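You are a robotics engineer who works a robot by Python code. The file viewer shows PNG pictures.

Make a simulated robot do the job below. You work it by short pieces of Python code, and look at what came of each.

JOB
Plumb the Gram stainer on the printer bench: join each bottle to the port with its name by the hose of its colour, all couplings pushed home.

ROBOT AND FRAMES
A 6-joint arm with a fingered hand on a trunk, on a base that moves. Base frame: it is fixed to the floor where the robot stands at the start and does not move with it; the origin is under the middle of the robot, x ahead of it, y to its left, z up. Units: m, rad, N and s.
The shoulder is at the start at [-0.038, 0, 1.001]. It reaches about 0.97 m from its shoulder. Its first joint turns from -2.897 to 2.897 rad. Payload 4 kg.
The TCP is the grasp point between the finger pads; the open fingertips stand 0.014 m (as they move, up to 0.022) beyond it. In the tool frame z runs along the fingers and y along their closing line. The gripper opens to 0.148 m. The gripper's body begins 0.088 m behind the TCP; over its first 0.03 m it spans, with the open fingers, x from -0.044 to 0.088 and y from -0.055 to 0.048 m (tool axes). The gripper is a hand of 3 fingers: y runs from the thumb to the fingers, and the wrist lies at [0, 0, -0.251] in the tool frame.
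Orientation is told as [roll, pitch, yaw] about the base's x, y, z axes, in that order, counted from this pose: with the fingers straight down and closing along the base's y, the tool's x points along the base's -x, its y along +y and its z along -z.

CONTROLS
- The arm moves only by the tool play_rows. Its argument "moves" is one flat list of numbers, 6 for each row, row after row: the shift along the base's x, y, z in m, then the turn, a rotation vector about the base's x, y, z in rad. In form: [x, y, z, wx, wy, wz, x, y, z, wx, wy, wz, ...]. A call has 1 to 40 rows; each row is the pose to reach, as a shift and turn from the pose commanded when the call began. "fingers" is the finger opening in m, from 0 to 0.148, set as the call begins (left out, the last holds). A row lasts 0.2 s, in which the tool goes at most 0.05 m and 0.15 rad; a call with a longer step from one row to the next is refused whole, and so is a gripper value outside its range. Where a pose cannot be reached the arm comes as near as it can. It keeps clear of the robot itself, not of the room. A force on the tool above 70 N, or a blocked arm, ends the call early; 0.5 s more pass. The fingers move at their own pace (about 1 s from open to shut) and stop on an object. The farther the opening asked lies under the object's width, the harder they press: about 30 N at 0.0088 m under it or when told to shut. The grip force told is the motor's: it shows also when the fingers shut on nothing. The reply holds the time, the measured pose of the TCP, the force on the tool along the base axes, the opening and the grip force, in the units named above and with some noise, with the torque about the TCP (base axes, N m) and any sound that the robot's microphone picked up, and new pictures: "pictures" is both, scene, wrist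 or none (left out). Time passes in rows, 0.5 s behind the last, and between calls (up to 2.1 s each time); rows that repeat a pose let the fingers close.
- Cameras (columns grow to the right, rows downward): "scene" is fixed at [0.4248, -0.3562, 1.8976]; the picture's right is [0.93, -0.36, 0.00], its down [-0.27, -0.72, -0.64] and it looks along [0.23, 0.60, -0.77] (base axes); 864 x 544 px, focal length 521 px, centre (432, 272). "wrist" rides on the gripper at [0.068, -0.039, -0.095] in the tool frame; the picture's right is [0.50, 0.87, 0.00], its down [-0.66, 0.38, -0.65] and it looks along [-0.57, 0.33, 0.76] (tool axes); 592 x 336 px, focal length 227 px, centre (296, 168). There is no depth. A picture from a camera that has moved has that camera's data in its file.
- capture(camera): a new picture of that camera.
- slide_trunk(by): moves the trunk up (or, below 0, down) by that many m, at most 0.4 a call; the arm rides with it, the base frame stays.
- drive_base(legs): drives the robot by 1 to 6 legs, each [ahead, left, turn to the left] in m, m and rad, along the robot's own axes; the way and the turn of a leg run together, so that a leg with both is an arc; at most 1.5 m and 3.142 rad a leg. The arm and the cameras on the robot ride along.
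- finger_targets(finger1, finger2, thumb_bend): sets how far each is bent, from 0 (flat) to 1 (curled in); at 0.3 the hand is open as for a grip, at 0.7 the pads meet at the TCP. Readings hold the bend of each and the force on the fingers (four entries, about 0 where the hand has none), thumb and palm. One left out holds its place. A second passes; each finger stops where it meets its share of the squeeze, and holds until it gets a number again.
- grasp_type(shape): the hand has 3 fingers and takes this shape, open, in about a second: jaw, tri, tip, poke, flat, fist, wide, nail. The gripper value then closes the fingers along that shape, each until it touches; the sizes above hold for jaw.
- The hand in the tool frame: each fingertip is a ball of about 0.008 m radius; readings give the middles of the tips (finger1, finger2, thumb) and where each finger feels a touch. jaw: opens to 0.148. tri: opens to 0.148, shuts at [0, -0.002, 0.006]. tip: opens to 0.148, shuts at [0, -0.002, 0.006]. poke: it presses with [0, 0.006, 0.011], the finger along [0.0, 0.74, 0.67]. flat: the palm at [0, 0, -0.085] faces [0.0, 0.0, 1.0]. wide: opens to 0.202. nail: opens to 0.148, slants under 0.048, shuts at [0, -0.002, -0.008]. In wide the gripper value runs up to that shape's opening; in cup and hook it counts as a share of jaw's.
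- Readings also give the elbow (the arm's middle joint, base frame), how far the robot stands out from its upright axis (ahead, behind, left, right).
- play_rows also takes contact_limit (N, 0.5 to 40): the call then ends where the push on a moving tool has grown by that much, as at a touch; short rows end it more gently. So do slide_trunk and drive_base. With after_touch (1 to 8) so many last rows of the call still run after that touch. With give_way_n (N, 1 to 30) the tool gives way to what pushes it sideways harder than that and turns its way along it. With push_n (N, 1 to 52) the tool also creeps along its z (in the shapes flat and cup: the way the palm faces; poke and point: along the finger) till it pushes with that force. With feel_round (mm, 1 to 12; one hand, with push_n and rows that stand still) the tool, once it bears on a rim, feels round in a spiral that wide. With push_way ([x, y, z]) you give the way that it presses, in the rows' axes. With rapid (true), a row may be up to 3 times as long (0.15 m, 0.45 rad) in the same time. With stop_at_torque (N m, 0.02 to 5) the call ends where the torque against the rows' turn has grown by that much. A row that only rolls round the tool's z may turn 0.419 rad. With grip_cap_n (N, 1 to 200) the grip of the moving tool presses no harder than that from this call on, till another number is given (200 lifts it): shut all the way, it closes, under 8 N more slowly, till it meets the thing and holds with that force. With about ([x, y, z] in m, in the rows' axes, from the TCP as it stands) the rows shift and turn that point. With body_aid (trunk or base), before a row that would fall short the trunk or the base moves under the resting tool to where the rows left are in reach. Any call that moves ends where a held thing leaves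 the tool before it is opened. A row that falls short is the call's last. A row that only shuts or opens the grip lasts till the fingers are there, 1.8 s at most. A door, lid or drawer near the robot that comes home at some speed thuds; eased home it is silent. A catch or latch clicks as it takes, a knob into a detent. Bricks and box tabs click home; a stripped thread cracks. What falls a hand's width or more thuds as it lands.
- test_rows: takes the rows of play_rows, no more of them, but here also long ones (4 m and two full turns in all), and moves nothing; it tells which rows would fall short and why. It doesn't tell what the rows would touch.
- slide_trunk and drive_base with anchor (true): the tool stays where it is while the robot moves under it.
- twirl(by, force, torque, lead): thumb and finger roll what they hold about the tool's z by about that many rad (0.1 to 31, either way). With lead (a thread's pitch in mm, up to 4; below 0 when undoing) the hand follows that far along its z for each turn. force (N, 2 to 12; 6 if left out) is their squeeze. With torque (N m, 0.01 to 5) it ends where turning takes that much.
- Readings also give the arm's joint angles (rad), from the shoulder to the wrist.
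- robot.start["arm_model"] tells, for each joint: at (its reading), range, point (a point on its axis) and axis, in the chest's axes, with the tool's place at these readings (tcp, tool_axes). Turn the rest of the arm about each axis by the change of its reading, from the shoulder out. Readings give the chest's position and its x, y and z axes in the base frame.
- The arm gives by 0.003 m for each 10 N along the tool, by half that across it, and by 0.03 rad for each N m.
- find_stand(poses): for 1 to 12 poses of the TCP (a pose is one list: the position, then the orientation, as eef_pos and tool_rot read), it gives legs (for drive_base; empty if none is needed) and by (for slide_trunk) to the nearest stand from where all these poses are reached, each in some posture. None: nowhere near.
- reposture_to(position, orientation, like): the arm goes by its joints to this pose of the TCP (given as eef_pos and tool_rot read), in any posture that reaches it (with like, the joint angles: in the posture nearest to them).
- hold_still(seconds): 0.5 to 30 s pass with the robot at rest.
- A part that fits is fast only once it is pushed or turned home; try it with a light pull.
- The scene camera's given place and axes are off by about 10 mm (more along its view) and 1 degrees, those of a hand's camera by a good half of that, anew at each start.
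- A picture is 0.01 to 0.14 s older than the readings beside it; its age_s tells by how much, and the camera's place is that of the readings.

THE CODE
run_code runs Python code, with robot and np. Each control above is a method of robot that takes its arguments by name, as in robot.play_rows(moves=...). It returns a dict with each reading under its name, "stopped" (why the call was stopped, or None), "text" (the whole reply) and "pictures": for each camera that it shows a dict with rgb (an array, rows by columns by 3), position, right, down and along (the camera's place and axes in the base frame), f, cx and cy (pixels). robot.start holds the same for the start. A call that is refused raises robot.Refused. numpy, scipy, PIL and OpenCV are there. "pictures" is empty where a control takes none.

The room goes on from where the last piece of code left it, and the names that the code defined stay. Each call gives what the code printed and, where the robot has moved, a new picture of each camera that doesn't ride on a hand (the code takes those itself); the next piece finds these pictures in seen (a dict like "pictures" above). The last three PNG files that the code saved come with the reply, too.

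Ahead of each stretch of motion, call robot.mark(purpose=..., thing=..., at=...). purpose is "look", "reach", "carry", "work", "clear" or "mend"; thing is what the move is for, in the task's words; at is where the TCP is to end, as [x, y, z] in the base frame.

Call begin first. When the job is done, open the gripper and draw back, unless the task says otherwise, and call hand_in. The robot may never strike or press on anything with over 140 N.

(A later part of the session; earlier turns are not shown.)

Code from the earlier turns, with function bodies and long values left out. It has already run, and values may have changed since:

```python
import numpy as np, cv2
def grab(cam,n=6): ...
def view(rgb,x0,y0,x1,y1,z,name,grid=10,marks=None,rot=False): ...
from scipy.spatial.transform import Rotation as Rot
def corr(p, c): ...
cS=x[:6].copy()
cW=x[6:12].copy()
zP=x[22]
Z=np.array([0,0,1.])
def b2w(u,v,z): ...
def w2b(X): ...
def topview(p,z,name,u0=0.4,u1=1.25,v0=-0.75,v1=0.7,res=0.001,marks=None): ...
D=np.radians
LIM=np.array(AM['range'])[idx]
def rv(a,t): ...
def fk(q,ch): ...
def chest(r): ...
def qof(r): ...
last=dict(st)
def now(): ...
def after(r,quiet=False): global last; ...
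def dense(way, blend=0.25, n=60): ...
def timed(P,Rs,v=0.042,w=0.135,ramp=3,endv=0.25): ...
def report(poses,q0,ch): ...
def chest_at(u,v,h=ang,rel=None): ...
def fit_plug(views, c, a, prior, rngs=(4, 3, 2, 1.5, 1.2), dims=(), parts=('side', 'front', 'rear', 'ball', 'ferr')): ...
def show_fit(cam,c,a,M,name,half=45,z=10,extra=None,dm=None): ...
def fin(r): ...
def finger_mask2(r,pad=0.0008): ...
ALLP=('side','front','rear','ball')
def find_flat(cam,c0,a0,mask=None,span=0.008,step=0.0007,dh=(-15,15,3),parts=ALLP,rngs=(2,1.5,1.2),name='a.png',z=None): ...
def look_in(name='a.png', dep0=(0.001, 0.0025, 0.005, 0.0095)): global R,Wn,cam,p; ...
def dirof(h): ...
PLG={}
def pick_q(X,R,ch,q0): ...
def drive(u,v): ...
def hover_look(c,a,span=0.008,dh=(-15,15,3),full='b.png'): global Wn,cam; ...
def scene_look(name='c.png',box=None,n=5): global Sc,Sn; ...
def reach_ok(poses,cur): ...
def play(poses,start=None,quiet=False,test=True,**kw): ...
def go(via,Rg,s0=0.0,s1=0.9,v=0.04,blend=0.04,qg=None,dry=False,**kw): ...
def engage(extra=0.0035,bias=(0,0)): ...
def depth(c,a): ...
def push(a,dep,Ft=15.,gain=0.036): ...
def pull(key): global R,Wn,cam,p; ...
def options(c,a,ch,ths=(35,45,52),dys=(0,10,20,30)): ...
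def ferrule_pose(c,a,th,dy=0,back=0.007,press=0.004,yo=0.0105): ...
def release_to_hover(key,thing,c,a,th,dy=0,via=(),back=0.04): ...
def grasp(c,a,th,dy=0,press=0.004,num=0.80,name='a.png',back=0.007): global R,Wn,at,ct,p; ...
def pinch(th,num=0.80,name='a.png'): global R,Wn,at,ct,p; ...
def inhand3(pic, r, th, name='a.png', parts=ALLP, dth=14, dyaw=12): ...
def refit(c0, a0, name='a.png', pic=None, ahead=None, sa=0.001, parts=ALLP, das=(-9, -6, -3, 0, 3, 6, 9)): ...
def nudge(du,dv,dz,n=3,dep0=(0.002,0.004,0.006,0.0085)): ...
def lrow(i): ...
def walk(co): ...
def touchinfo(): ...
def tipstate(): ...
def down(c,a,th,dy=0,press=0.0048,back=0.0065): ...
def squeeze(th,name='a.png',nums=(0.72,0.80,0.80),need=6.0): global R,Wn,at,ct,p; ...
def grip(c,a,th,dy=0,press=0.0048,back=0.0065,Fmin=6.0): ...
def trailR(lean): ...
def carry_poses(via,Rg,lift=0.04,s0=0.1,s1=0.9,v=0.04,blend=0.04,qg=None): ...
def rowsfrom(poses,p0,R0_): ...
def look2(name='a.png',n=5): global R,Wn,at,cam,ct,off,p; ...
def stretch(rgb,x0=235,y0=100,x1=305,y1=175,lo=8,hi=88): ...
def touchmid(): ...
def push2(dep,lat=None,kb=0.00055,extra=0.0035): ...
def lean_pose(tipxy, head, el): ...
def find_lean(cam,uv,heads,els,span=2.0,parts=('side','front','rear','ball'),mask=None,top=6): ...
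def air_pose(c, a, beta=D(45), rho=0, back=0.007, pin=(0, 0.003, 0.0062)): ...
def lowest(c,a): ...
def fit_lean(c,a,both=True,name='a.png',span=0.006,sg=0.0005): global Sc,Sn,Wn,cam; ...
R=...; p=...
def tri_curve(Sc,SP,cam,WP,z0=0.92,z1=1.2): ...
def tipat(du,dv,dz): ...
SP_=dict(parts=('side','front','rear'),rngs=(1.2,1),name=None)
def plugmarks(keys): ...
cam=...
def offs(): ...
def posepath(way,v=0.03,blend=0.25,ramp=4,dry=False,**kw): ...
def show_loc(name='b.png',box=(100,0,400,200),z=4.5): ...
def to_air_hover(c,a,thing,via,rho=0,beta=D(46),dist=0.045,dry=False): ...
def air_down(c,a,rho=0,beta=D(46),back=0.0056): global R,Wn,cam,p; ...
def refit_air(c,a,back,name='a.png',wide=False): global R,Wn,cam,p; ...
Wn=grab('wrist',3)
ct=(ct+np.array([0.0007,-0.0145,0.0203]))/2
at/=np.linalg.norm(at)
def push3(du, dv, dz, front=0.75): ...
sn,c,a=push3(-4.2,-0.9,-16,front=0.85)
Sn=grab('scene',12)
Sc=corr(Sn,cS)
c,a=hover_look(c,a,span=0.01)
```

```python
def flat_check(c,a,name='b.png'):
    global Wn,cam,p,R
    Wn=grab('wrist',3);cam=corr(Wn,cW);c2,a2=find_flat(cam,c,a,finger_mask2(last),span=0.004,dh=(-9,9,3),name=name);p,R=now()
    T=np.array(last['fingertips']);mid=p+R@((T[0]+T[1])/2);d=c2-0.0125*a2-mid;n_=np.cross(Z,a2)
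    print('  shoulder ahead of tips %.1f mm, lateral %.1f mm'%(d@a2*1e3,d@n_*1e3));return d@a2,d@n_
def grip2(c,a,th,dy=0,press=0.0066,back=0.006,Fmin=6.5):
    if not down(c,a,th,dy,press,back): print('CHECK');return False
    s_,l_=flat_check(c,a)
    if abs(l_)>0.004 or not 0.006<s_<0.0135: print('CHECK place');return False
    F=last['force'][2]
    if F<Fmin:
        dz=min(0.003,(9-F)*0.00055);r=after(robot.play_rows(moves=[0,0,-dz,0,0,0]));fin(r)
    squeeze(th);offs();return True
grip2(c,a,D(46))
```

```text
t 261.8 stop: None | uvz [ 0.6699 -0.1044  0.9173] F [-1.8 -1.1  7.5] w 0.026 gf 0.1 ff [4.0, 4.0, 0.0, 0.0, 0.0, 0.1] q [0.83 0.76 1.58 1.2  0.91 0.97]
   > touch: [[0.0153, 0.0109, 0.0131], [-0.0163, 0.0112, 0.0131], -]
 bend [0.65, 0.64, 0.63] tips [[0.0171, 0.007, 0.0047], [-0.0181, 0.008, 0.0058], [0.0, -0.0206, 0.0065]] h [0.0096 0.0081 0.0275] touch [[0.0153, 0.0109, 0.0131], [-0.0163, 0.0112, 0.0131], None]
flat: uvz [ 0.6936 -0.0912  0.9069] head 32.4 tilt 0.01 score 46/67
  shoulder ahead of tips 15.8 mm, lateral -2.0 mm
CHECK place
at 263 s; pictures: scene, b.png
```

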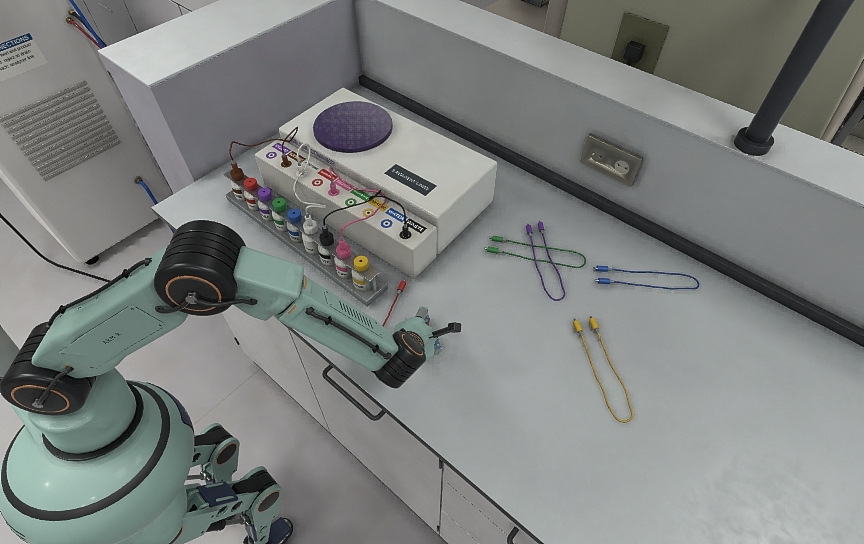

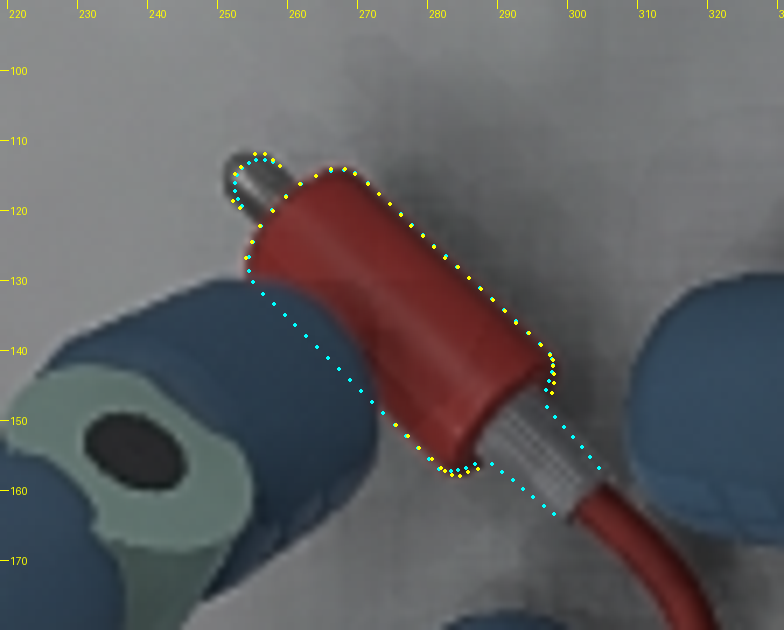

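```python
Wn=grab('wrist',6);cam=corr(Wn,cW);view((255*(Wn['rgb']/255.)**0.75).astype(np.uint8),180,80,440,300,4.5,'b.png',grid=20)
c2,a2,_,M=fit_plug([(cam,finger_mask2(last))],b2w(0.6936,-0.0912,zP),dirof(32),lambda c_,a_:np.r_[lowest(c_,a_)/0.0005,a_[2]/0.15],rngs=(3,2,1.5,1.2),parts=ALLP+('rim','ferr'))
show_fit(cam,c2,a2,M[0],'a.png',half=40,z=9);print(w2b(c2),w2b(a2))
T_=np.array(last['fingertips']);mid=p+R@((T_[0]+T_[1])/2);print(w2b(mid),(c2-0.0125*a2-mid)@a2,(c2-0.0125*a2-mid)@np.cross(Z,a2))
```

```text
[ 0.6929 -0.0925  0.9082] [0.8702 0.4714 0.1436]
[ 0.6685 -0.1046  0.9089] 0.014290257938528143 -0.000918205805303877
at 263 s; pictures: b.png, a.png
```

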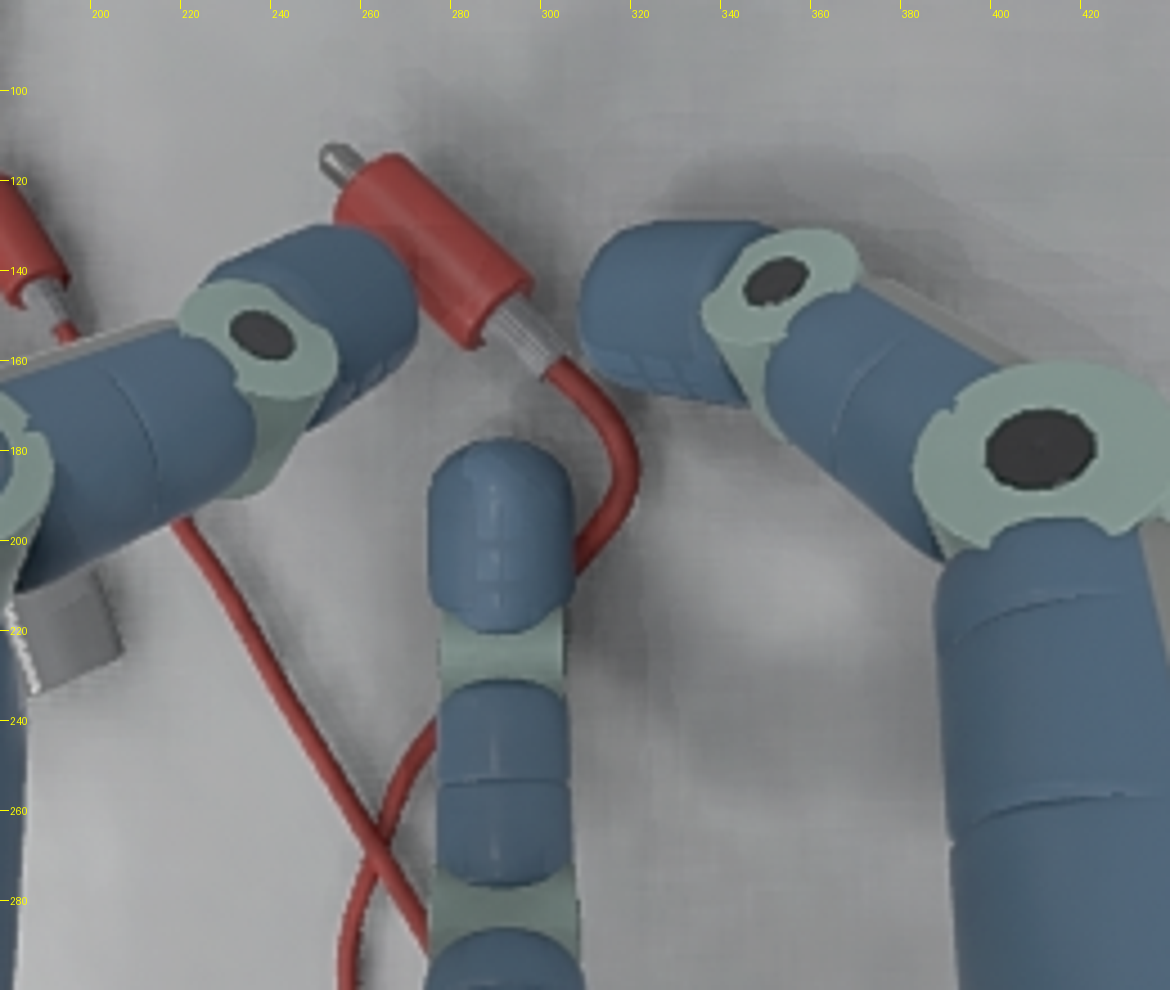

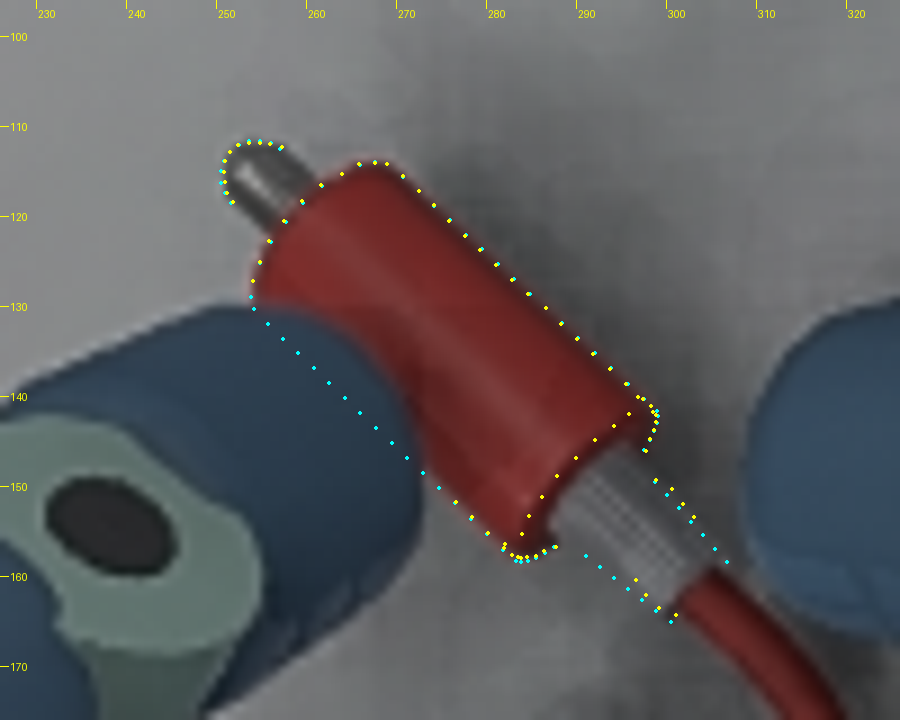

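```python
ch0=chest(last);print('shoulder',w2b(fk(qof(last),ch0)[2][1]),'LIM',LIM.round(2).tolist())
best=0
for q4 in np.arange(LIM[2,0],1,0.02):
    pts=fk(np.array([0,1,q4,0,0.5,0]),ch0)[2];best=max(best,np.linalg.norm(pts[4]-pts[1]))
print('max shoulder-wrist',best)
for k_ in ('g1','g2','v1','v2','b1','b2','y1','y2'):
    c_,a_=PLG[k_];out=[]
    for th in (45,55,65,75,85,100,120):
        X,R_=ferrule_pose(c_,a_,D(th));wv=w2b(X-0.251*R_[:,2])[1]
        ch=chest_at(0.22,wv);q=pick_q(X,R_,ch,np.array([0,1,0.8,0,1,0.]))
        out.append((th,None if q is None else round(float(q[2]),2)))
    print(k_,w2b(c_).round(3),out)
```

```text
shoulder [0.1329 0.2214 1.1168] LIM [[-2.86, 2.86], [-1.47, 2.06], [0.03, 2.57], [-2.86, 2.86], [-2.01, 2.01], [-3.0, 3.0]]
max shoulder-wrist 0.7239737939845302
g1 [ 0.967 -0.083  0.907] [(45, None), (55, None), (65, None), (75, None), (85, None), (100, None), (120, None)]
g2 [ 1.005 -0.07   0.907] [(45, None), (55, None), (65, None), (75, None), (85, None), (100, None), (120, None)]
v1 [ 1.083 -0.115  0.907] [(45, None), (55, None), (65, None), (75, None), (85, None), (100, None), (120, None)]
v2 [ 1.111 -0.132  0.907] [(45, None), (55, None), (65, None), (75, None), (85, None), (100, None), (120, None)]
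b1 [ 1.06  -0.342  0.907] [(45, None), (55, None), (65, None), (75, None), (85, None), (100, None), (120, None)]
b2 [ 1.09  -0.321  0.907] [(45, None), (55, None), (65, None), (75, None), (85, None), (100, None), (120, None)]
y1 [ 0.908 -0.36   0.907] [(45, 1.47), (55, 1.36), (65, 1.22), (75, 1.05), (85, 0.84), (100, None), (120, None)]
y2 [ 0.937 -0.384  0.907] [(45, 1.32), (55, 1.2), (65, 1.04), (75, 0.83), (85, 0.46), (100, None), (120, None)]
at 263 s; pictures: none, as the robot has not moved
```

```python
Xg,Rg=ferrule_pose(c,a,D(56),press=0.0058,back=0.0042);cur=now()
Xm,Rm=ferrule_pose(c,a,D(52),press=-0.003,back=0.006)
poses=timed(*dense([cur,(Xm,Rm),(Xg+0.004*Z,Rg),(Xg,Rg)],blend=0.03),v=0.008,w=0.07,ramp=1,endv=0.5);ok,Q=report(poses,qof(last),chest(last))
r=play(poses,start=cur,test=False);fin(r)
def tilt_check(c0,a0,name='a.png'):
    global Wn,cam,p,R
    Wn=grab('wrist',4);cam=corr(Wn,cW);mk=finger_mask2(last);c2,a2=find_flat(cam,c0,a0,mk,span=0.005,dh=(-9,9,3),name=None);p,R=now()
    c2,a2,_,M=fit_plug([(cam,mk)],c2,a2,lambda c_,a_:np.r_[lowest(c_,a_)/0.0007,a_[2]/0.15],rngs=(3,2,1.5,1.2),parts=ALLP+('rim','ferr'))
    show_fit(cam,c2,a2,M[0],name,half=40,z=9)
    T=np.array(last['fingertips']);mid=p+R@((T[0]+T[1])/2);d=c2-0.0125*a2-mid
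    print('  shoulder ahead of tips %.1f mm, lateral %.1f mm, nose up %.1f deg'%(d@a2*1e3,d@np.cross(Z,a2)*1e3,np.degrees(a2[2])));return c2,a2
c2,a2=tilt_check(c,a)
```

```text
rows 4 err 0.0000 margin [2.05 1.33 0.99 1.73 1.13 1.8 ] min|j6| 0.82 maxstep 0.09 clear 0.021 (part 9,row 3) qend [0.77 0.73 1.54 0.98 0.82 1.2 ]
t 263.9 stop: None | uvz [ 0.6731 -0.1033  0.9163] F [-2.3 -0.3 19.5] w 0.0265 gf 0.0 ff [9.9, 9.9, 0.1, 0.0, 0.0, 0.0] q [0.77 0.73 1.53 0.96 0.83 1.22]
   > touch: [[0.0143, 0.0117, 0.0132], [-0.0138, 0.0113, 0.0136], -]
 bend [0.64, 0.64, 0.63] tips [[0.0172, 0.0087, 0.0055], [-0.0177, 0.0094, 0.0044], [0.0, -0.0206, 0.0065]] h [0.0069 0.0073 0.0224] touch [[0.0143, 0.0117, 0.0132], [-0.0138, 0.0113, 0.0136], None]
flat: uvz [ 0.6937 -0.0928  0.9067] head 30.4 tilt 0.01 score 51/67
  shoulder ahead of tips 14.7 mm, lateral -0.8 mm, nose up 4.5 deg
at 264 s; pictures: scene, a.png
```

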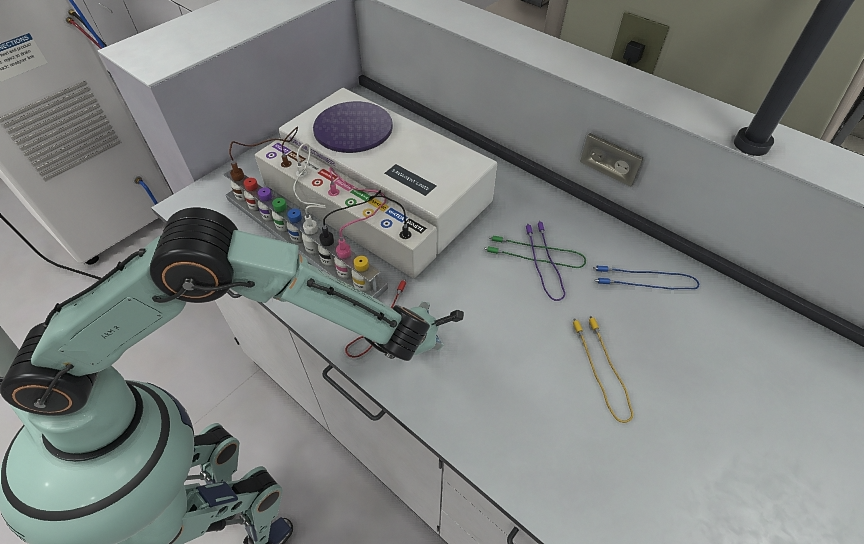

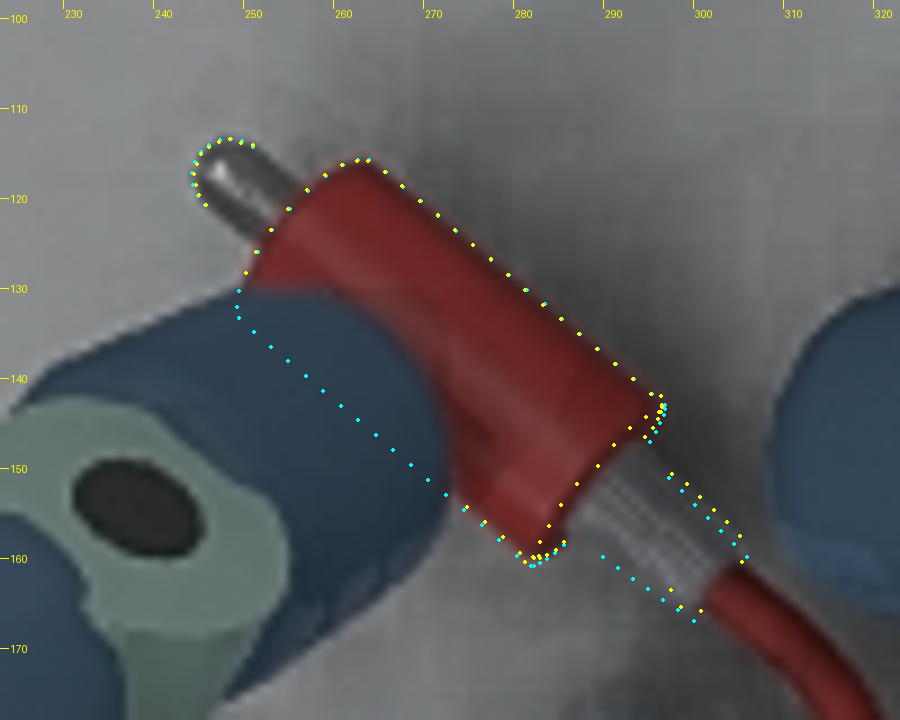

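```python
d=0.0012*a2*[1,1,0]+0.0018*Z
r=after(robot.play_rows(moves=np.r_[d,0,0,0].tolist()));fin(r)
squeeze(D(55),nums=(0.705,0.80,0.80));offs()
```

```text
t 264.6 stop: None | uvz [ 0.6742 -0.1026  0.9179] F [-1.4 -0.5 19. ] w 0.0261 gf 0.2 ff [9.1, 9.9, 0.0, 0.1, 0.2, 0.0] q [0.77 0.72 1.53 0.96 0.83 1.22]
   > touch: [[0.0134, 0.013, 0.0152], [-0.0135, 0.0143, 0.0144], -]
 bend [0.63, 0.64, 0.63] tips [[0.0177, 0.0113, 0.005], [-0.0162, 0.0099, 0.005], [0.0, -0.0206, 0.0065]] h [0.0075 0.0082 0.024 ] touch [[0.0134, 0.013, 0.0152], [-0.0135, 0.0143, 0.0144], None]
t 265.6 stop: None | uvz [ 0.6733 -0.1024  0.9144] F [-3.  -1.6  8.4] w 0.0096 gf 5.1 ff [5.4, 4.4, 0.0, 0.0, 0.1, 0.1] q [0.77 0.73 1.53 0.96 0.83 1.22]
   > touch: [[0.0065, 0.0051, 0.0161], [-0.0056, 0.0039, 0.0159], -]
 bend [0.69, 0.69, 0.63] tips [[0.0105, 0.0017, 0.0064], [-0.0105, 0.0014, 0.0063], [0.0, -0.0206, 0.0065]] h [0.0082 0.0084 0.0205] touch [[0.0065, 0.0051, 0.0161], [-0.0056, 0.0039, 0.0159], None]
t 266.6 stop: None | uvz [ 0.6752 -0.1024  0.9118] F [-0.3 -0.3  3.6] w 0.0083 gf 5.5 ff [3.7, 4.5, 0.1, 0.0, 3.3, 0.1] q [0.77 0.73 1.53 0.97 0.83 1.21]
   > touch: [[0.0025, -0.0013, 0.0078], [-0.0027, -0.0004, 0.0065], [-0.0015, -0.0202, 0.0127]]
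 bend [0.71, 0.71, 0.63] tips [[0.0084, -0.0004, 0.0045], [-0.0079, -0.0005, 0.0052], [0.0, -0.0206, 0.0065]] h [0.0083 0.0078 0.0179] touch [[0.0025, -0.0013, 0.0078], [-0.0027, -0.0004, 0.0065], [-0.0015, -0.0202, 0.0127]]
t 267.5 stop: None | uvz [ 0.6752 -0.1023  0.9116] F [-0.1 -1.3  4.7] w 0.0082 gf 7.3 ff [4.0, 4.6, 0.0, 0.0, 6.2, 0.0] q [0.77 0.73 1.53 0.97 0.83 1.21]
   > touch: [[0.0034, -0.0026, 0.0066], [-0.0031, -0.0008, 0.0075], [-0.001, -0.0208, 0.0132]]
 bend [0.71, 0.71, 0.63] tips [[0.007, 0.0003, 0.0037], [-0.0077, 0.0004, 0.0048], [0.0004, -0.0216, 0.0061]] h [0.0084 0.0074 0.0187] touch [[0.0034, -0.0026, 0.0066], [-0.0031, -0.0008, 0.0075], [-0.001, -0.0208, 0.0132]]
in hand c [-0.003  -0.0189  0.0197] a [-0.097  -0.8143  0.5722] angle 54.9 rear ahead of tips 0.0123 axis off [-0.0002  0.0009  0.0013] edges 46.0 end [-0.0051 -0.0369  0.0323]
  touch offset e 0.5 s 3.4 ff [4.0, 4.6]
at 268 s; pictures: scene, a.png
```

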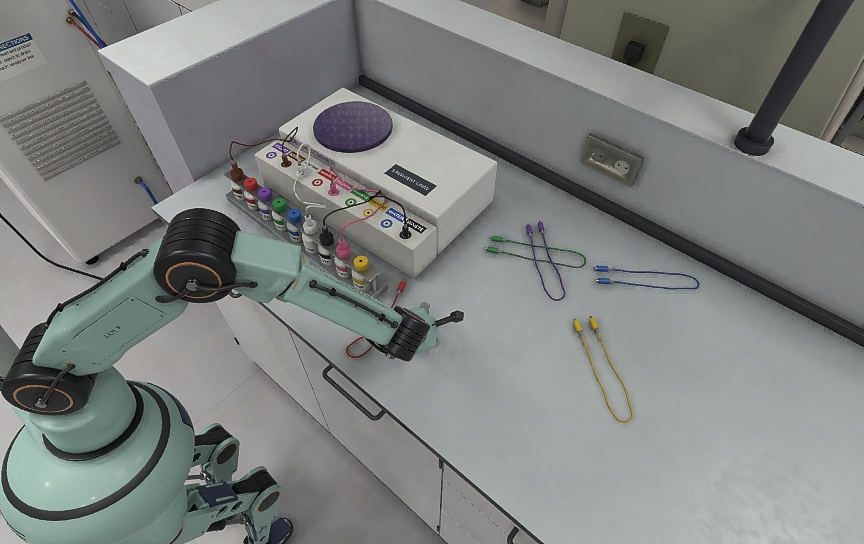

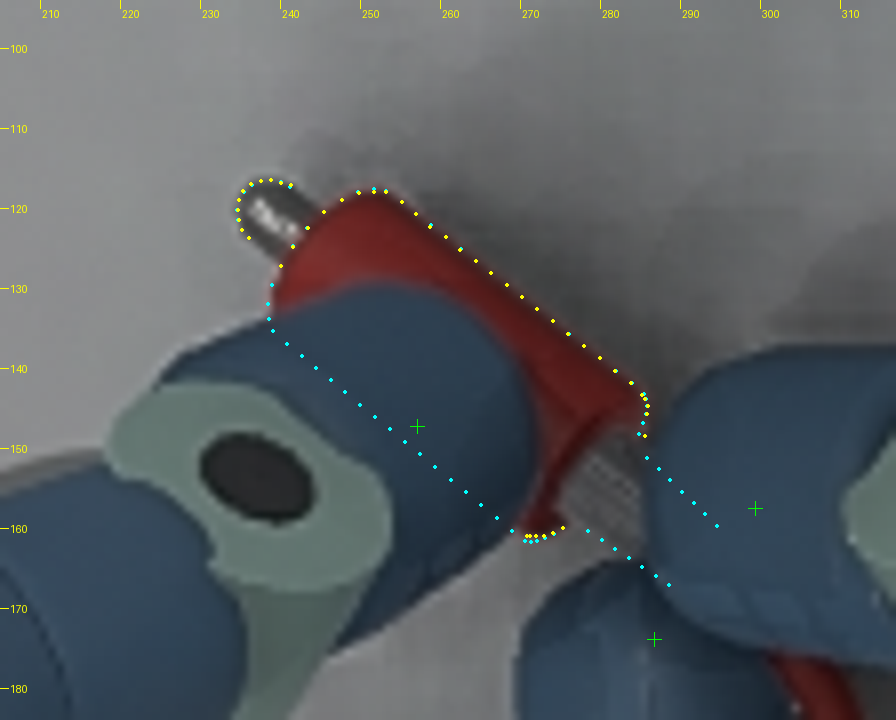

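```python
cwld=p+R@ct;awld=R@at;awld=awld*[1,1,0];awld/=np.linalg.norm(awld);cwld[2]=zP;print(w2b(cwld),w2b(awld))
cur=(np.r_[p[:2],0.911],R)
Xg,Rg=ferrule_pose(cwld,awld,D(51),press=0.0068,back=0.0052);print(w2b(Xg),w2b(Xg-cur[0]))
robot.mark(purpose='mend',thing='regrip the red hose coupling',at=Xg.tolist())
r=after(robot.finger_targets(finger1=0.655,finger2=0.655));fin(r)
Rm=Rot.from_rotvec(0.6*Rot.from_matrix(Rg@R.T).as_rotvec()).as_matrix()@R
poses=[(cur[0]+0.008*Z,R),(Xg+0.007*Z,Rm),(Xg+0.003*Z,Rg),(Xg,Rg)]
r=play(poses,start=cur,test=False);fin(r)
c2,a2=tilt_check(cwld,awld)
```

```text
[ 0.6974 -0.0872  0.9068] [0.8351 0.5501 0.    ]
[ 0.6812 -0.0979  0.913 ] [0.006  0.0044 0.002 ]
t 268.8 stop: None | uvz [ 0.675  -0.1028  0.9154] F [-0.8 -2.3 12.3] w 0.0154 gf 5.7 ff [6.8, 5.0, 0.0, 0.0, 0.0, 0.0] q [0.77 0.73 1.53 0.96 0.83 1.22]
   > touch: [[0.0136, 0.0068, 0.0145], [-0.0129, 0.0078, 0.0146], -]
 bend [0.65, 0.66, 0.63] tips [[0.0171, 0.0055, 0.0059], [-0.0163, 0.0047, 0.0061], [-0.0006, -0.0211, 0.0063]] h [0.0074 0.0077 0.0219] touch [[0.0136, 0.0068, 0.0145], [-0.0129, 0.0078, 0.0146], None]
t 270.0 stop: stopped in row 4: the held thing left the tool; the commanded pose is now the measured one | uvz [ 0.6817 -0.0966  0.9189] F [-0.7  0.1 -0.3] w 0.0186 gf 0.1 ff [0.0, 0.0, 0.1, 0.0, 0.0, 0.0] q [0.77 0.74 1.5  1.   0.87 1.16]
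   > stopped in row 4: the held thing left the tool; the commanded pose is now the measured one
 bend [0.65, 0.65, 0.63] tips [[0.0164, 0.0082, 0.0058], [-0.0156, 0.0082, 0.0062], [-0.0002, -0.0224, 0.0057]] h [0.0094 0.009  0.0275] touch None
flat: uvz [ 0.6968 -0.0854  0.9066] head 35.6 tilt -0.00 score 51/67
  shoulder ahead of tips 9.3 mm, lateral 0.9 mm, nose up 1.1 deg
at 270 s; pictures: scene, a.png
```

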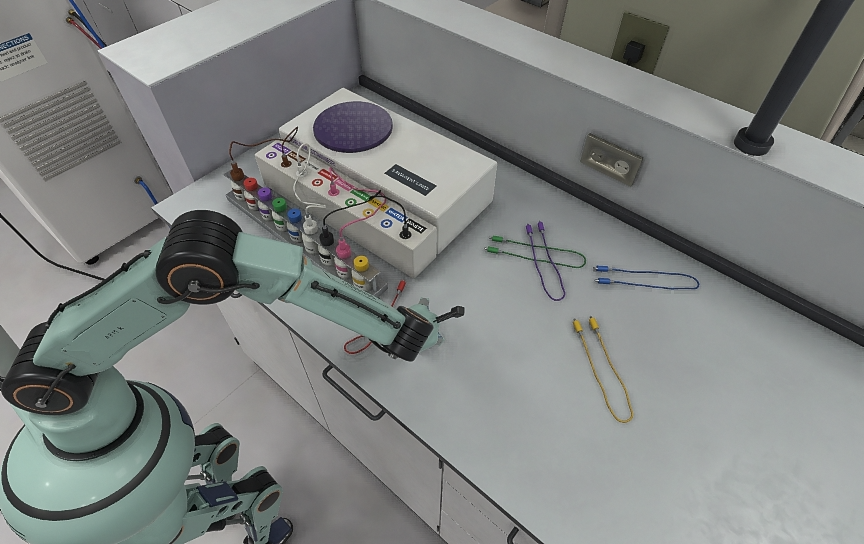

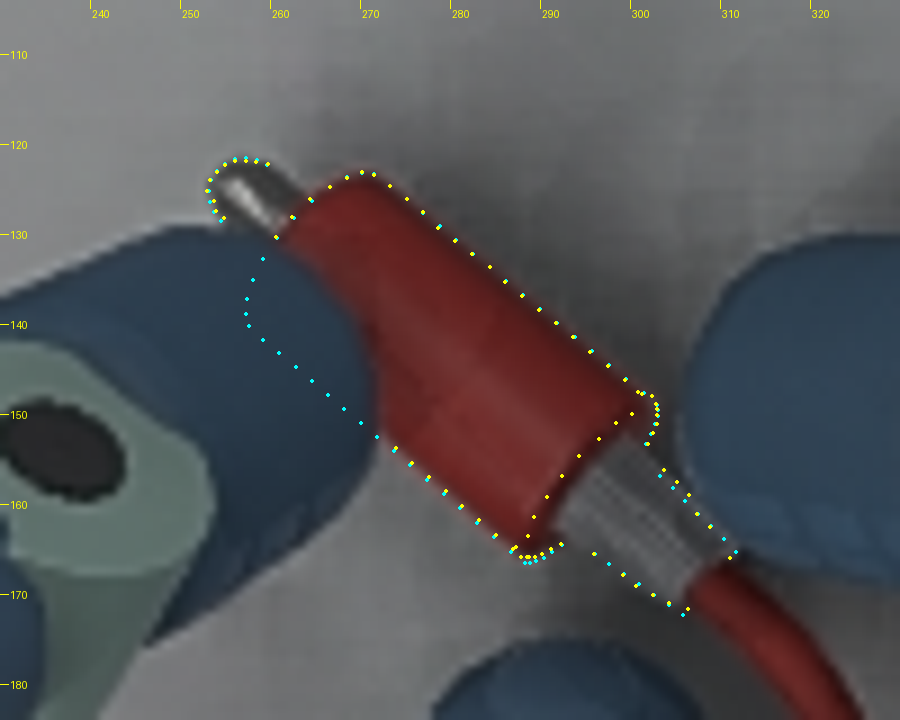

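```python
d=-0.0012*a2*[1,1,0]+0.0006*np.cross(Z,a2)-0.0054*Z
r=after(robot.play_rows(moves=np.r_[0.6*d,0,0,0,d,0,0,0].tolist()));fin(r)
squeeze(D(50),nums=(0.705,0.80,0.80));offs()
```

```text
t 271.0 stop: None | uvz [ 0.6801 -0.0997  0.9169] F [-0.2 -0.9  7.7] w 0.0172 gf 3.9 ff [3.7, 3.9, 0.0, 0.0, 0.1, 0.0] q [0.77 0.75 1.51 1.   0.87 1.15]
   > touch: [[0.0112, 0.0098, 0.0155], [-0.0109, 0.0107, 0.0156], -]
 bend [0.66, 0.66, 0.63] tips [[0.0147, 0.007, 0.0062], [-0.0149, 0.0076, 0.0063], [-0.0002, -0.0224, 0.0057]] h [0.0079 0.0072 0.0256] touch [[0.0112, 0.0098, 0.0155], [-0.0109, 0.0107, 0.0156], None]
t 272.5 stop: None | uvz [ 0.6788 -0.1003  0.9166] F [-2.4 -1.3  8.4] w 0.0098 gf 4.4 ff [3.3, 4.6, 0.0, 0.0, 0.0, 0.0] q [0.77 0.74 1.51 1.   0.87 1.15]
   > touch: [[0.0086, 0.0042, 0.0199], [-0.0067, 0.0052, 0.0194], -]
 bend [0.67, 0.68, 0.63] tips [[0.011, -0.0006, 0.01], [-0.0093, 0.001, 0.0106], [-0.0002, -0.0224, 0.0057]] h [0.009  0.0074 0.0253] touch [[0.0086, 0.0042, 0.0199], [-0.0067, 0.0052, 0.0194], None]
t 274.2 stop: None | uvz [ 0.6801 -0.0989  0.9147] F [-1.1  0.1  3.4] w 0.0094 gf 2.7 ff [4.4, 0.3, 0.0, 0.0, 0.0, 0.0] q [0.77 0.75 1.51 1.   0.87 1.14]
   > touch: [[0.0076, 0.0028, 0.0175], -, -]
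 bend [0.68, 0.7, 0.63] tips [[0.0108, -0.0002, 0.0092], [-0.0081, 0.0027, 0.0053], [-0.0002, -0.0224, 0.0057]] h [0.0075 0.0088 0.0234] touch [[0.0076, 0.0028, 0.0175], None, None]
t 275.2 stop: None | uvz [ 0.6794 -0.0983  0.9126] F [ 0.1 -0.9  1.6] w 0.0094 gf 5.3 ff [4.7, 5.5, 0.0, 0.0, 0.0, 0.0] q [0.77 0.75 1.51 1.   0.87 1.14]
   > touch: [[0.0061, 0.0, 0.0103], [0.0012, 0.0011, 0.0096], -]
 bend [0.68, 0.73, 0.63] tips [[0.0118, 0.0002, 0.0067], [-0.0033, 0.0009, 0.0016], [-0.0002, -0.0224, 0.0057]] h [0.0071 0.0107 0.0211] touch [[0.0061, 0.0, 0.0103], [0.0012, 0.0011, 0.0096], None]
in hand c [ 0.0002 -0.0176  0.0211] a [-0.1364 -0.7855  0.6036] angle 52.5 rear ahead of tips 0.0125 axis off [-0.0006  0.0015  0.0018] edges 46.0 end [-0.0028 -0.0349  0.0344]
  touch offset e 4.1 s 4.1 ff [4.7, 5.5]
at 275 s; pictures: scene, a.png
```

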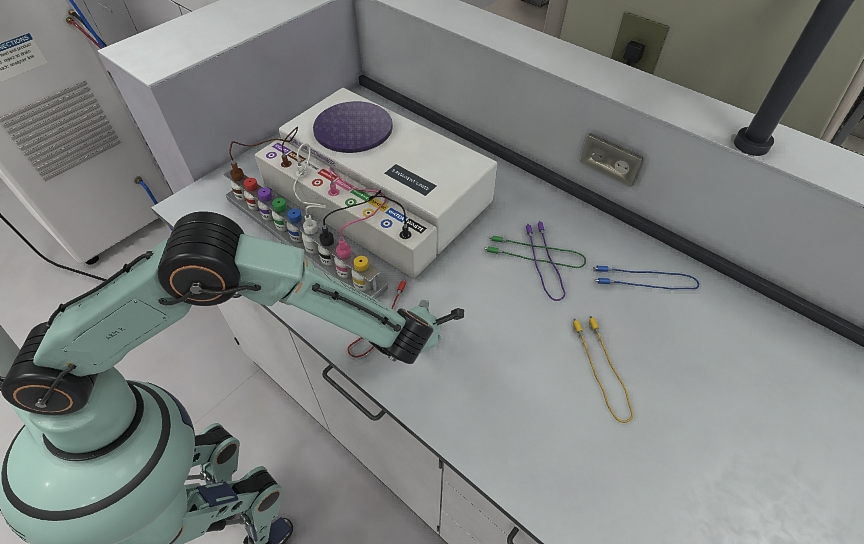

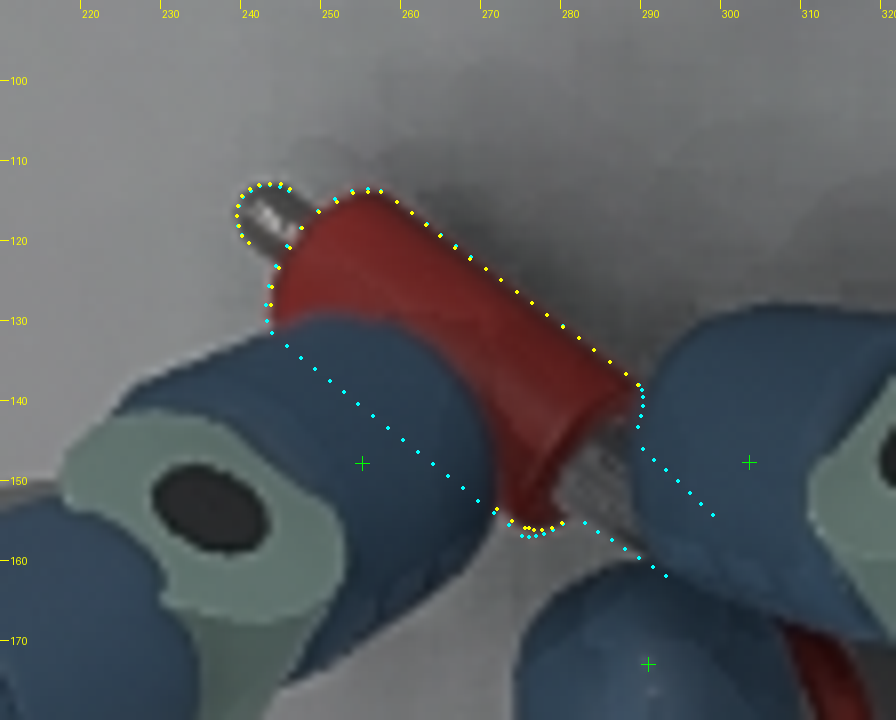

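```python
p,R=now();cwld=p+R@ct;awld=R@at*[1,1,0];awld/=np.linalg.norm(awld);K=cwld-0.05*awld;K[2]=p[2]
way=[]
for s_ in (0.33,0.67,1.0):
    Rz=rv(Z,D(-48)*s_);way.append((K+Rz@(p-K)+s_*0.03*dirof(-30)+0.0025*Z,Rz@R))
robot.mark(purpose='mend',thing='straighten the red hose behind its coupling',at=way[-1][0].tolist())
r=posepath(way,v=0.02,blend=0.1,ramp=2);fin(r);offs()
Wn=grab('wrist',4);view(Wn['rgb'],100,40,500,336,3,'b.png',grid=40);p,R=now();ct,at=inhand3(Wn,last,D(52),name='a.png')
```

```text
rows 8 err 0.0000 margin [2.1  1.32 0.88 1.56 1.19 1.35] min|j6| 0.26 maxstep 0.10 clear 0.019 (part 9,row 0) qend [0.63 0.66 1.68 1.29 0.26 1.65]
t 277.2 stop: None | uvz [ 0.7145 -0.1314  0.9169] F [ 1.  -0.3 -0.9] w 0.0093 gf 4.6 ff [4.1, 5.5, 0.1, 0.0, 0.1, 0.0] q [0.63 0.65 1.68 1.29 0.27 1.66]
   > touch: [[0.0063, -0.0011, 0.01], [0.0009, 0.0009, 0.0108], -]
 bend [0.68, 0.73, 0.63] tips [[0.0118, 0.0002, 0.0067], [-0.0033, 0.0009, 0.0016], [-0.0002, -0.0224, 0.0057]] h [0.0113 0.0151 0.0256] touch [[0.0063, -0.0011, 0.01], [0.0009, 0.0009, 0.0108], None]
  touch offset e 4.0 s 4.9 ff [4.1, 5.5]
in hand c [-0.0002 -0.0177  0.0213] a [-0.153  -0.7792  0.6078] angle 52.0 rear ahead of tips 0.0128 axis off [-0.0006  0.0015  0.0017] edges 47.0 end [-0.0036 -0.0348  0.0346]
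at 277 s; pictures: scene, b.png, a.png
```

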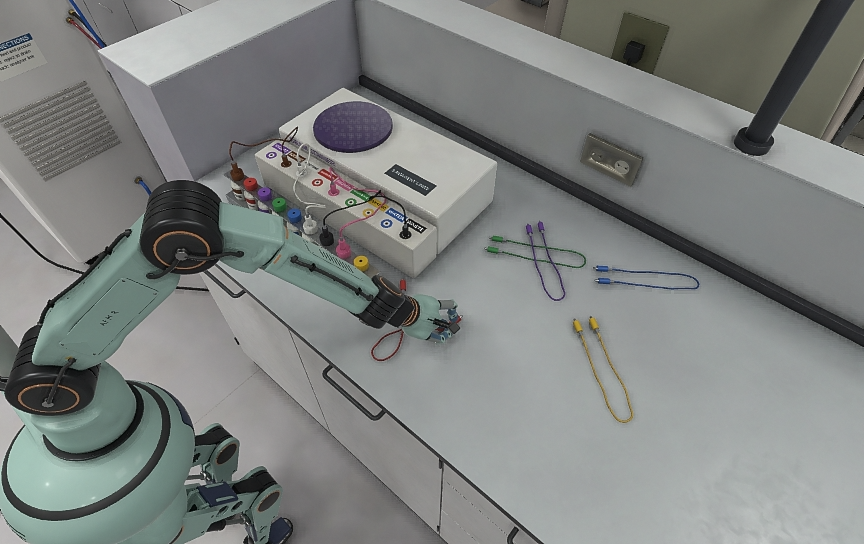

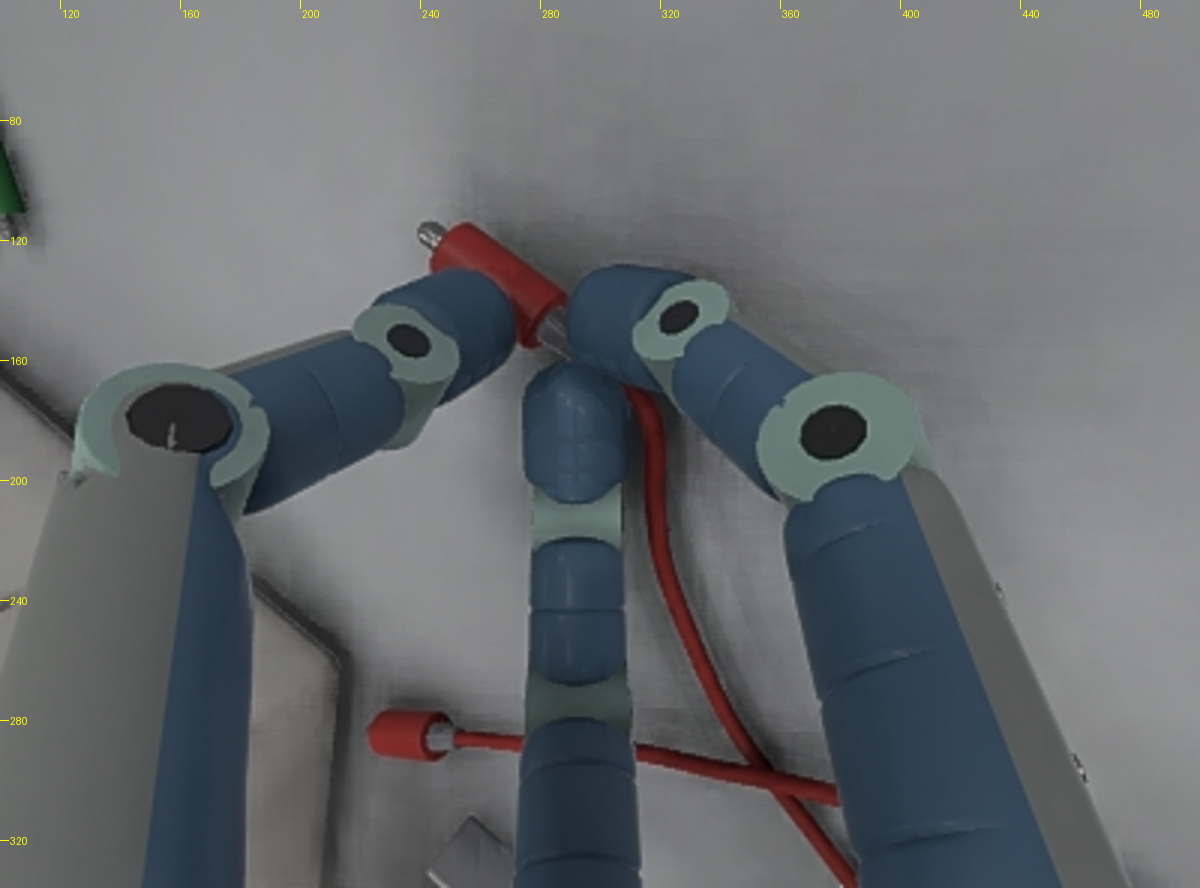

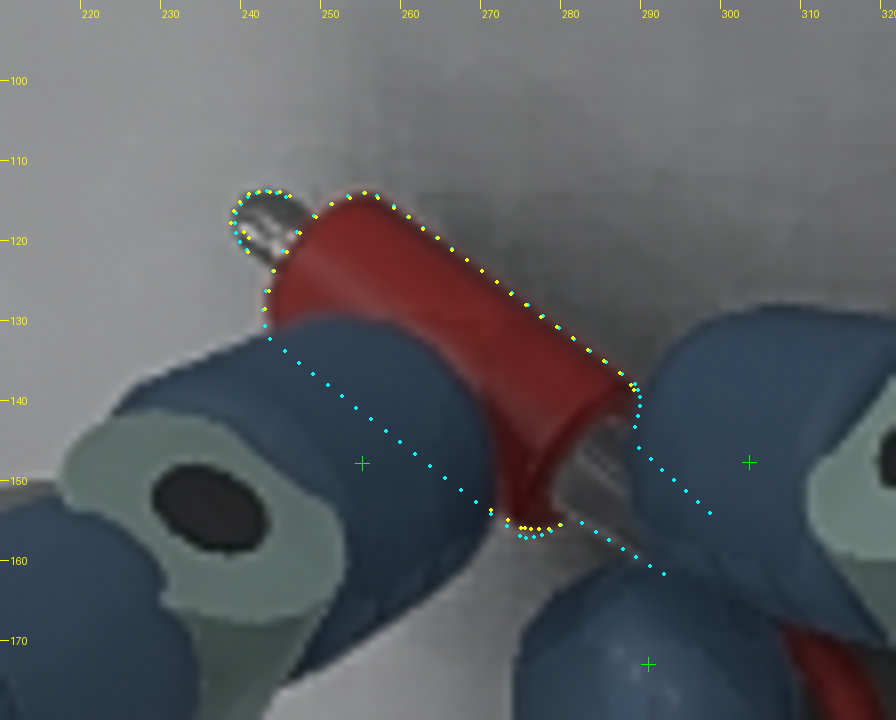

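```python
cwld=p+R@ct;awld=R@at*[1,1,0];awld/=np.linalg.norm(awld);cwld[2]=zP
Xg,Rg=ferrule_pose(cwld,awld,D(45),press=0.0066,back=0.006);f_=Rg[:,2]*[1,1,0];f_/=np.linalg.norm(f_)
robot.mark(purpose='mend',thing='regrip the red hose coupling',at=Xg.tolist())
Rm=Rot.from_rotvec(0.5*Rot.from_matrix(Rg@R.T).as_rotvec()).as_matrix()@R
poses=[(p+0.001*Z,R),(p+0.004*Z,R),(Xg+0.013*Z-0.004*f_,Rm),(Xg+0.016*Z-0.003*f_,Rg)]
r=play(poses,start=(p,R),test=False,fingers=0.026);fin(r)
c,a=hover_look(cwld,awld,span=0.012,dh=(-30,30,3))
```

```text
t 278.6 stop: None | uvz [ 0.7155 -0.1355  0.9283] F [-0.2  0.5  0.1] w 0.0256 gf 0.1 ff [0.0, 0.0, 0.0, 0.0, 0.0, 0.1] q [0.7  0.66 1.73 1.74 0.44 1.04]
 bend [0.63, 0.63, 0.63] tips [[0.0188, 0.0112, 0.0063], [-0.0184, 0.0109, 0.0061], [0.0001, -0.021, 0.0059]] h [0.016  0.0162 0.0389] touch None
flat: uvz [ 0.7351 -0.1218  0.9066] head 23.8 tilt -0.00 score 39/67
at 279 s; pictures: scene, a.png, b.png
```

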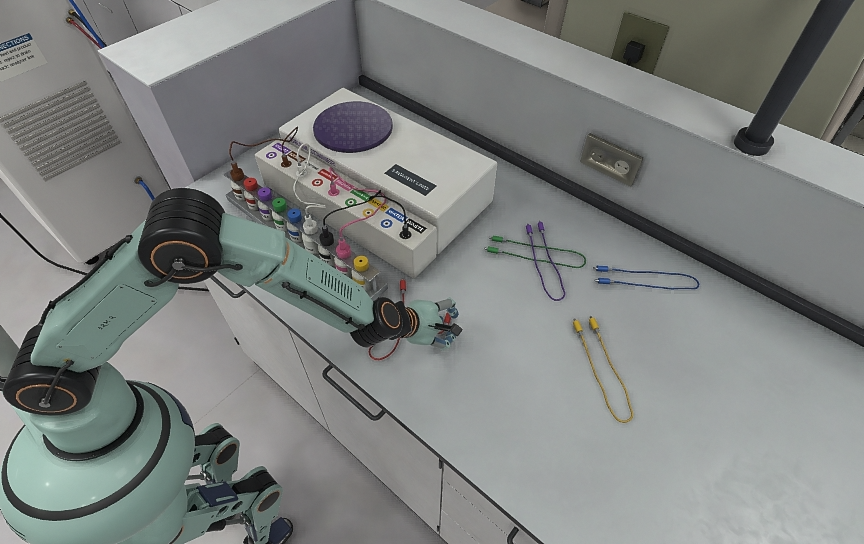

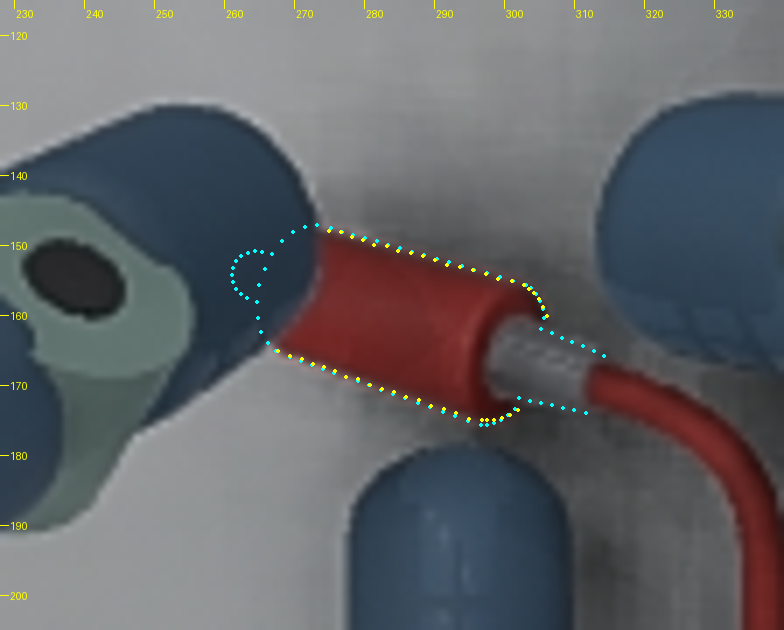

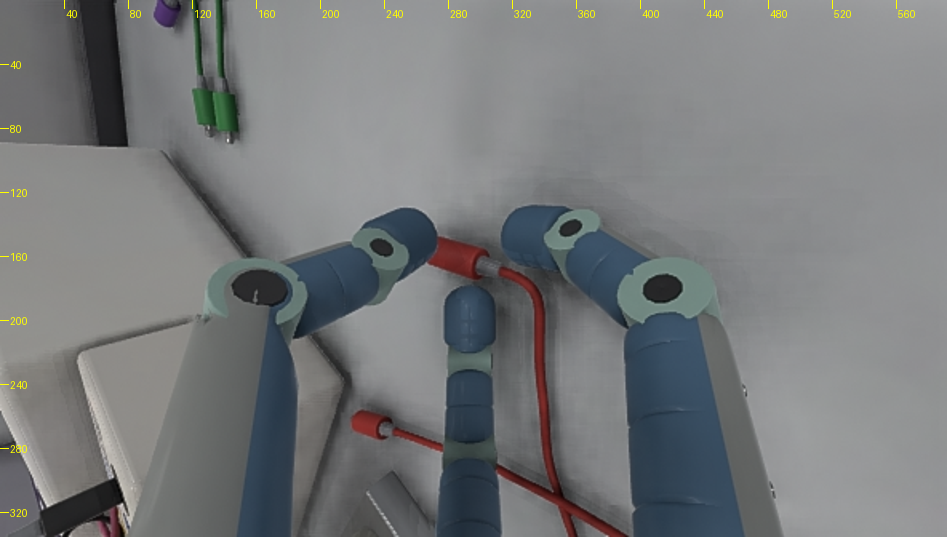

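```python
grip2(c,a,D(45),dy=D(-7),press=0.0068,back=0.0058)
```

```text
t 280.3 stop: None | uvz [ 0.7153 -0.1307  0.9159] F [-0.1 -1.1  6.8] w 0.0263 gf 0.1 ff [3.7, 2.4, 0.0, 0.0, 0.1, 0.0] q [0.79 0.8  1.5  1.32 0.8  1.07]
   > touch: [[0.0177, 0.0145, 0.0124], [-0.018, 0.0122, 0.0124], -]
 bend [0.64, 0.64, 0.63] tips [[0.0178, 0.0082, 0.0047], [-0.0181, 0.0082, 0.0049], [0.0001, -0.021, 0.0059]] h [0.0067 0.0065 0.0267] touch [[0.0177, 0.0145, 0.0124], [-0.018, 0.0122, 0.0124], None]
flat: uvz [ 0.7351 -0.121   0.9066] head 27.2 tilt -0.01 score 51/67
  shoulder ahead of tips 11.8 mm, lateral -1.0 mm
t 281.6 stop: None | uvz [ 0.7162 -0.1291  0.9159] F [-2.4 -0.3  5.8] w 0.0119 gf 3.0 ff [2.8, 3.1, 0.0, 0.1, 0.0, 0.0] q [0.79 0.8  1.5  1.32 0.8  1.07]
   > touch: [[0.0069, 0.0082, 0.0168], [-0.0084, 0.0076, 0.0182], -]
 bend [0.67, 0.67, 0.63] tips [[0.0104, 0.0037, 0.0077], [-0.0105, 0.0046, 0.008], [0.0001, -0.021, 0.0059]] h [0.0079 0.007  0.0268] touch [[0.0069, 0.0082, 0.0168], [-0.0084, 0.0076, 0.0182], None]
t 282.6 stop: None | uvz [ 0.7157 -0.1279  0.9144] F [-0.8  0.1  0.5] w 0.0097 gf 3.4 ff [3.6, 3.8, 0.0, 0.0, 0.0, 0.0] q [0.78 0.8  1.5  1.32 0.79 1.07]
   > touch: [[0.002, 0.0033, 0.0083], [-0.0039, 0.0021, 0.0086], -]
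 bend [0.7, 0.69, 0.63] tips [[0.0088, 0.0014, 0.0062], [-0.0105, 0.0022, 0.0059], [0.0001, -0.021, 0.0059]] h [0.0091 0.0087 0.0252] touch [[0.002, 0.0033, 0.0083], [-0.0039, 0.0021, 0.0086], None]
t 283.5 stop: None | uvz [ 0.7156 -0.128   0.9146] F [1.  0.4 0. ] w 0.0075 gf 6.1 ff [6.1, 6.3, 0.0, 0.0, 0.0, 0.0] q [0.78 0.8  1.5  1.32 0.79 1.07]
   > touch: [[0.002, 0.0, 0.0056], [-0.0042, -0.0005, 0.0063], -]
 bend [0.71, 0.71, 0.63] tips [[0.0077, 0.0005, 0.0039], [-0.0089, -0.0002, 0.0038], [0.0001, -0.021, 0.0059]] h [0.0115 0.0121 0.0254] touch [[0.002, 0.0, 0.0056], [-0.0042, -0.0005, 0.0063], None]
in hand c [-0.0034 -0.015   0.0205] a [-0.1026 -0.7047  0.7021] angle 45.1 rear ahead of tips 0.0101 axis off [-0.0005  0.0008  0.0007] edges 41.0 end [-0.0057 -0.0305  0.0359]
  touch offset e 1.2 s 1.8 ff [6.1, 6.3]
at 284 s; pictures: scene, b.png, a.png
```

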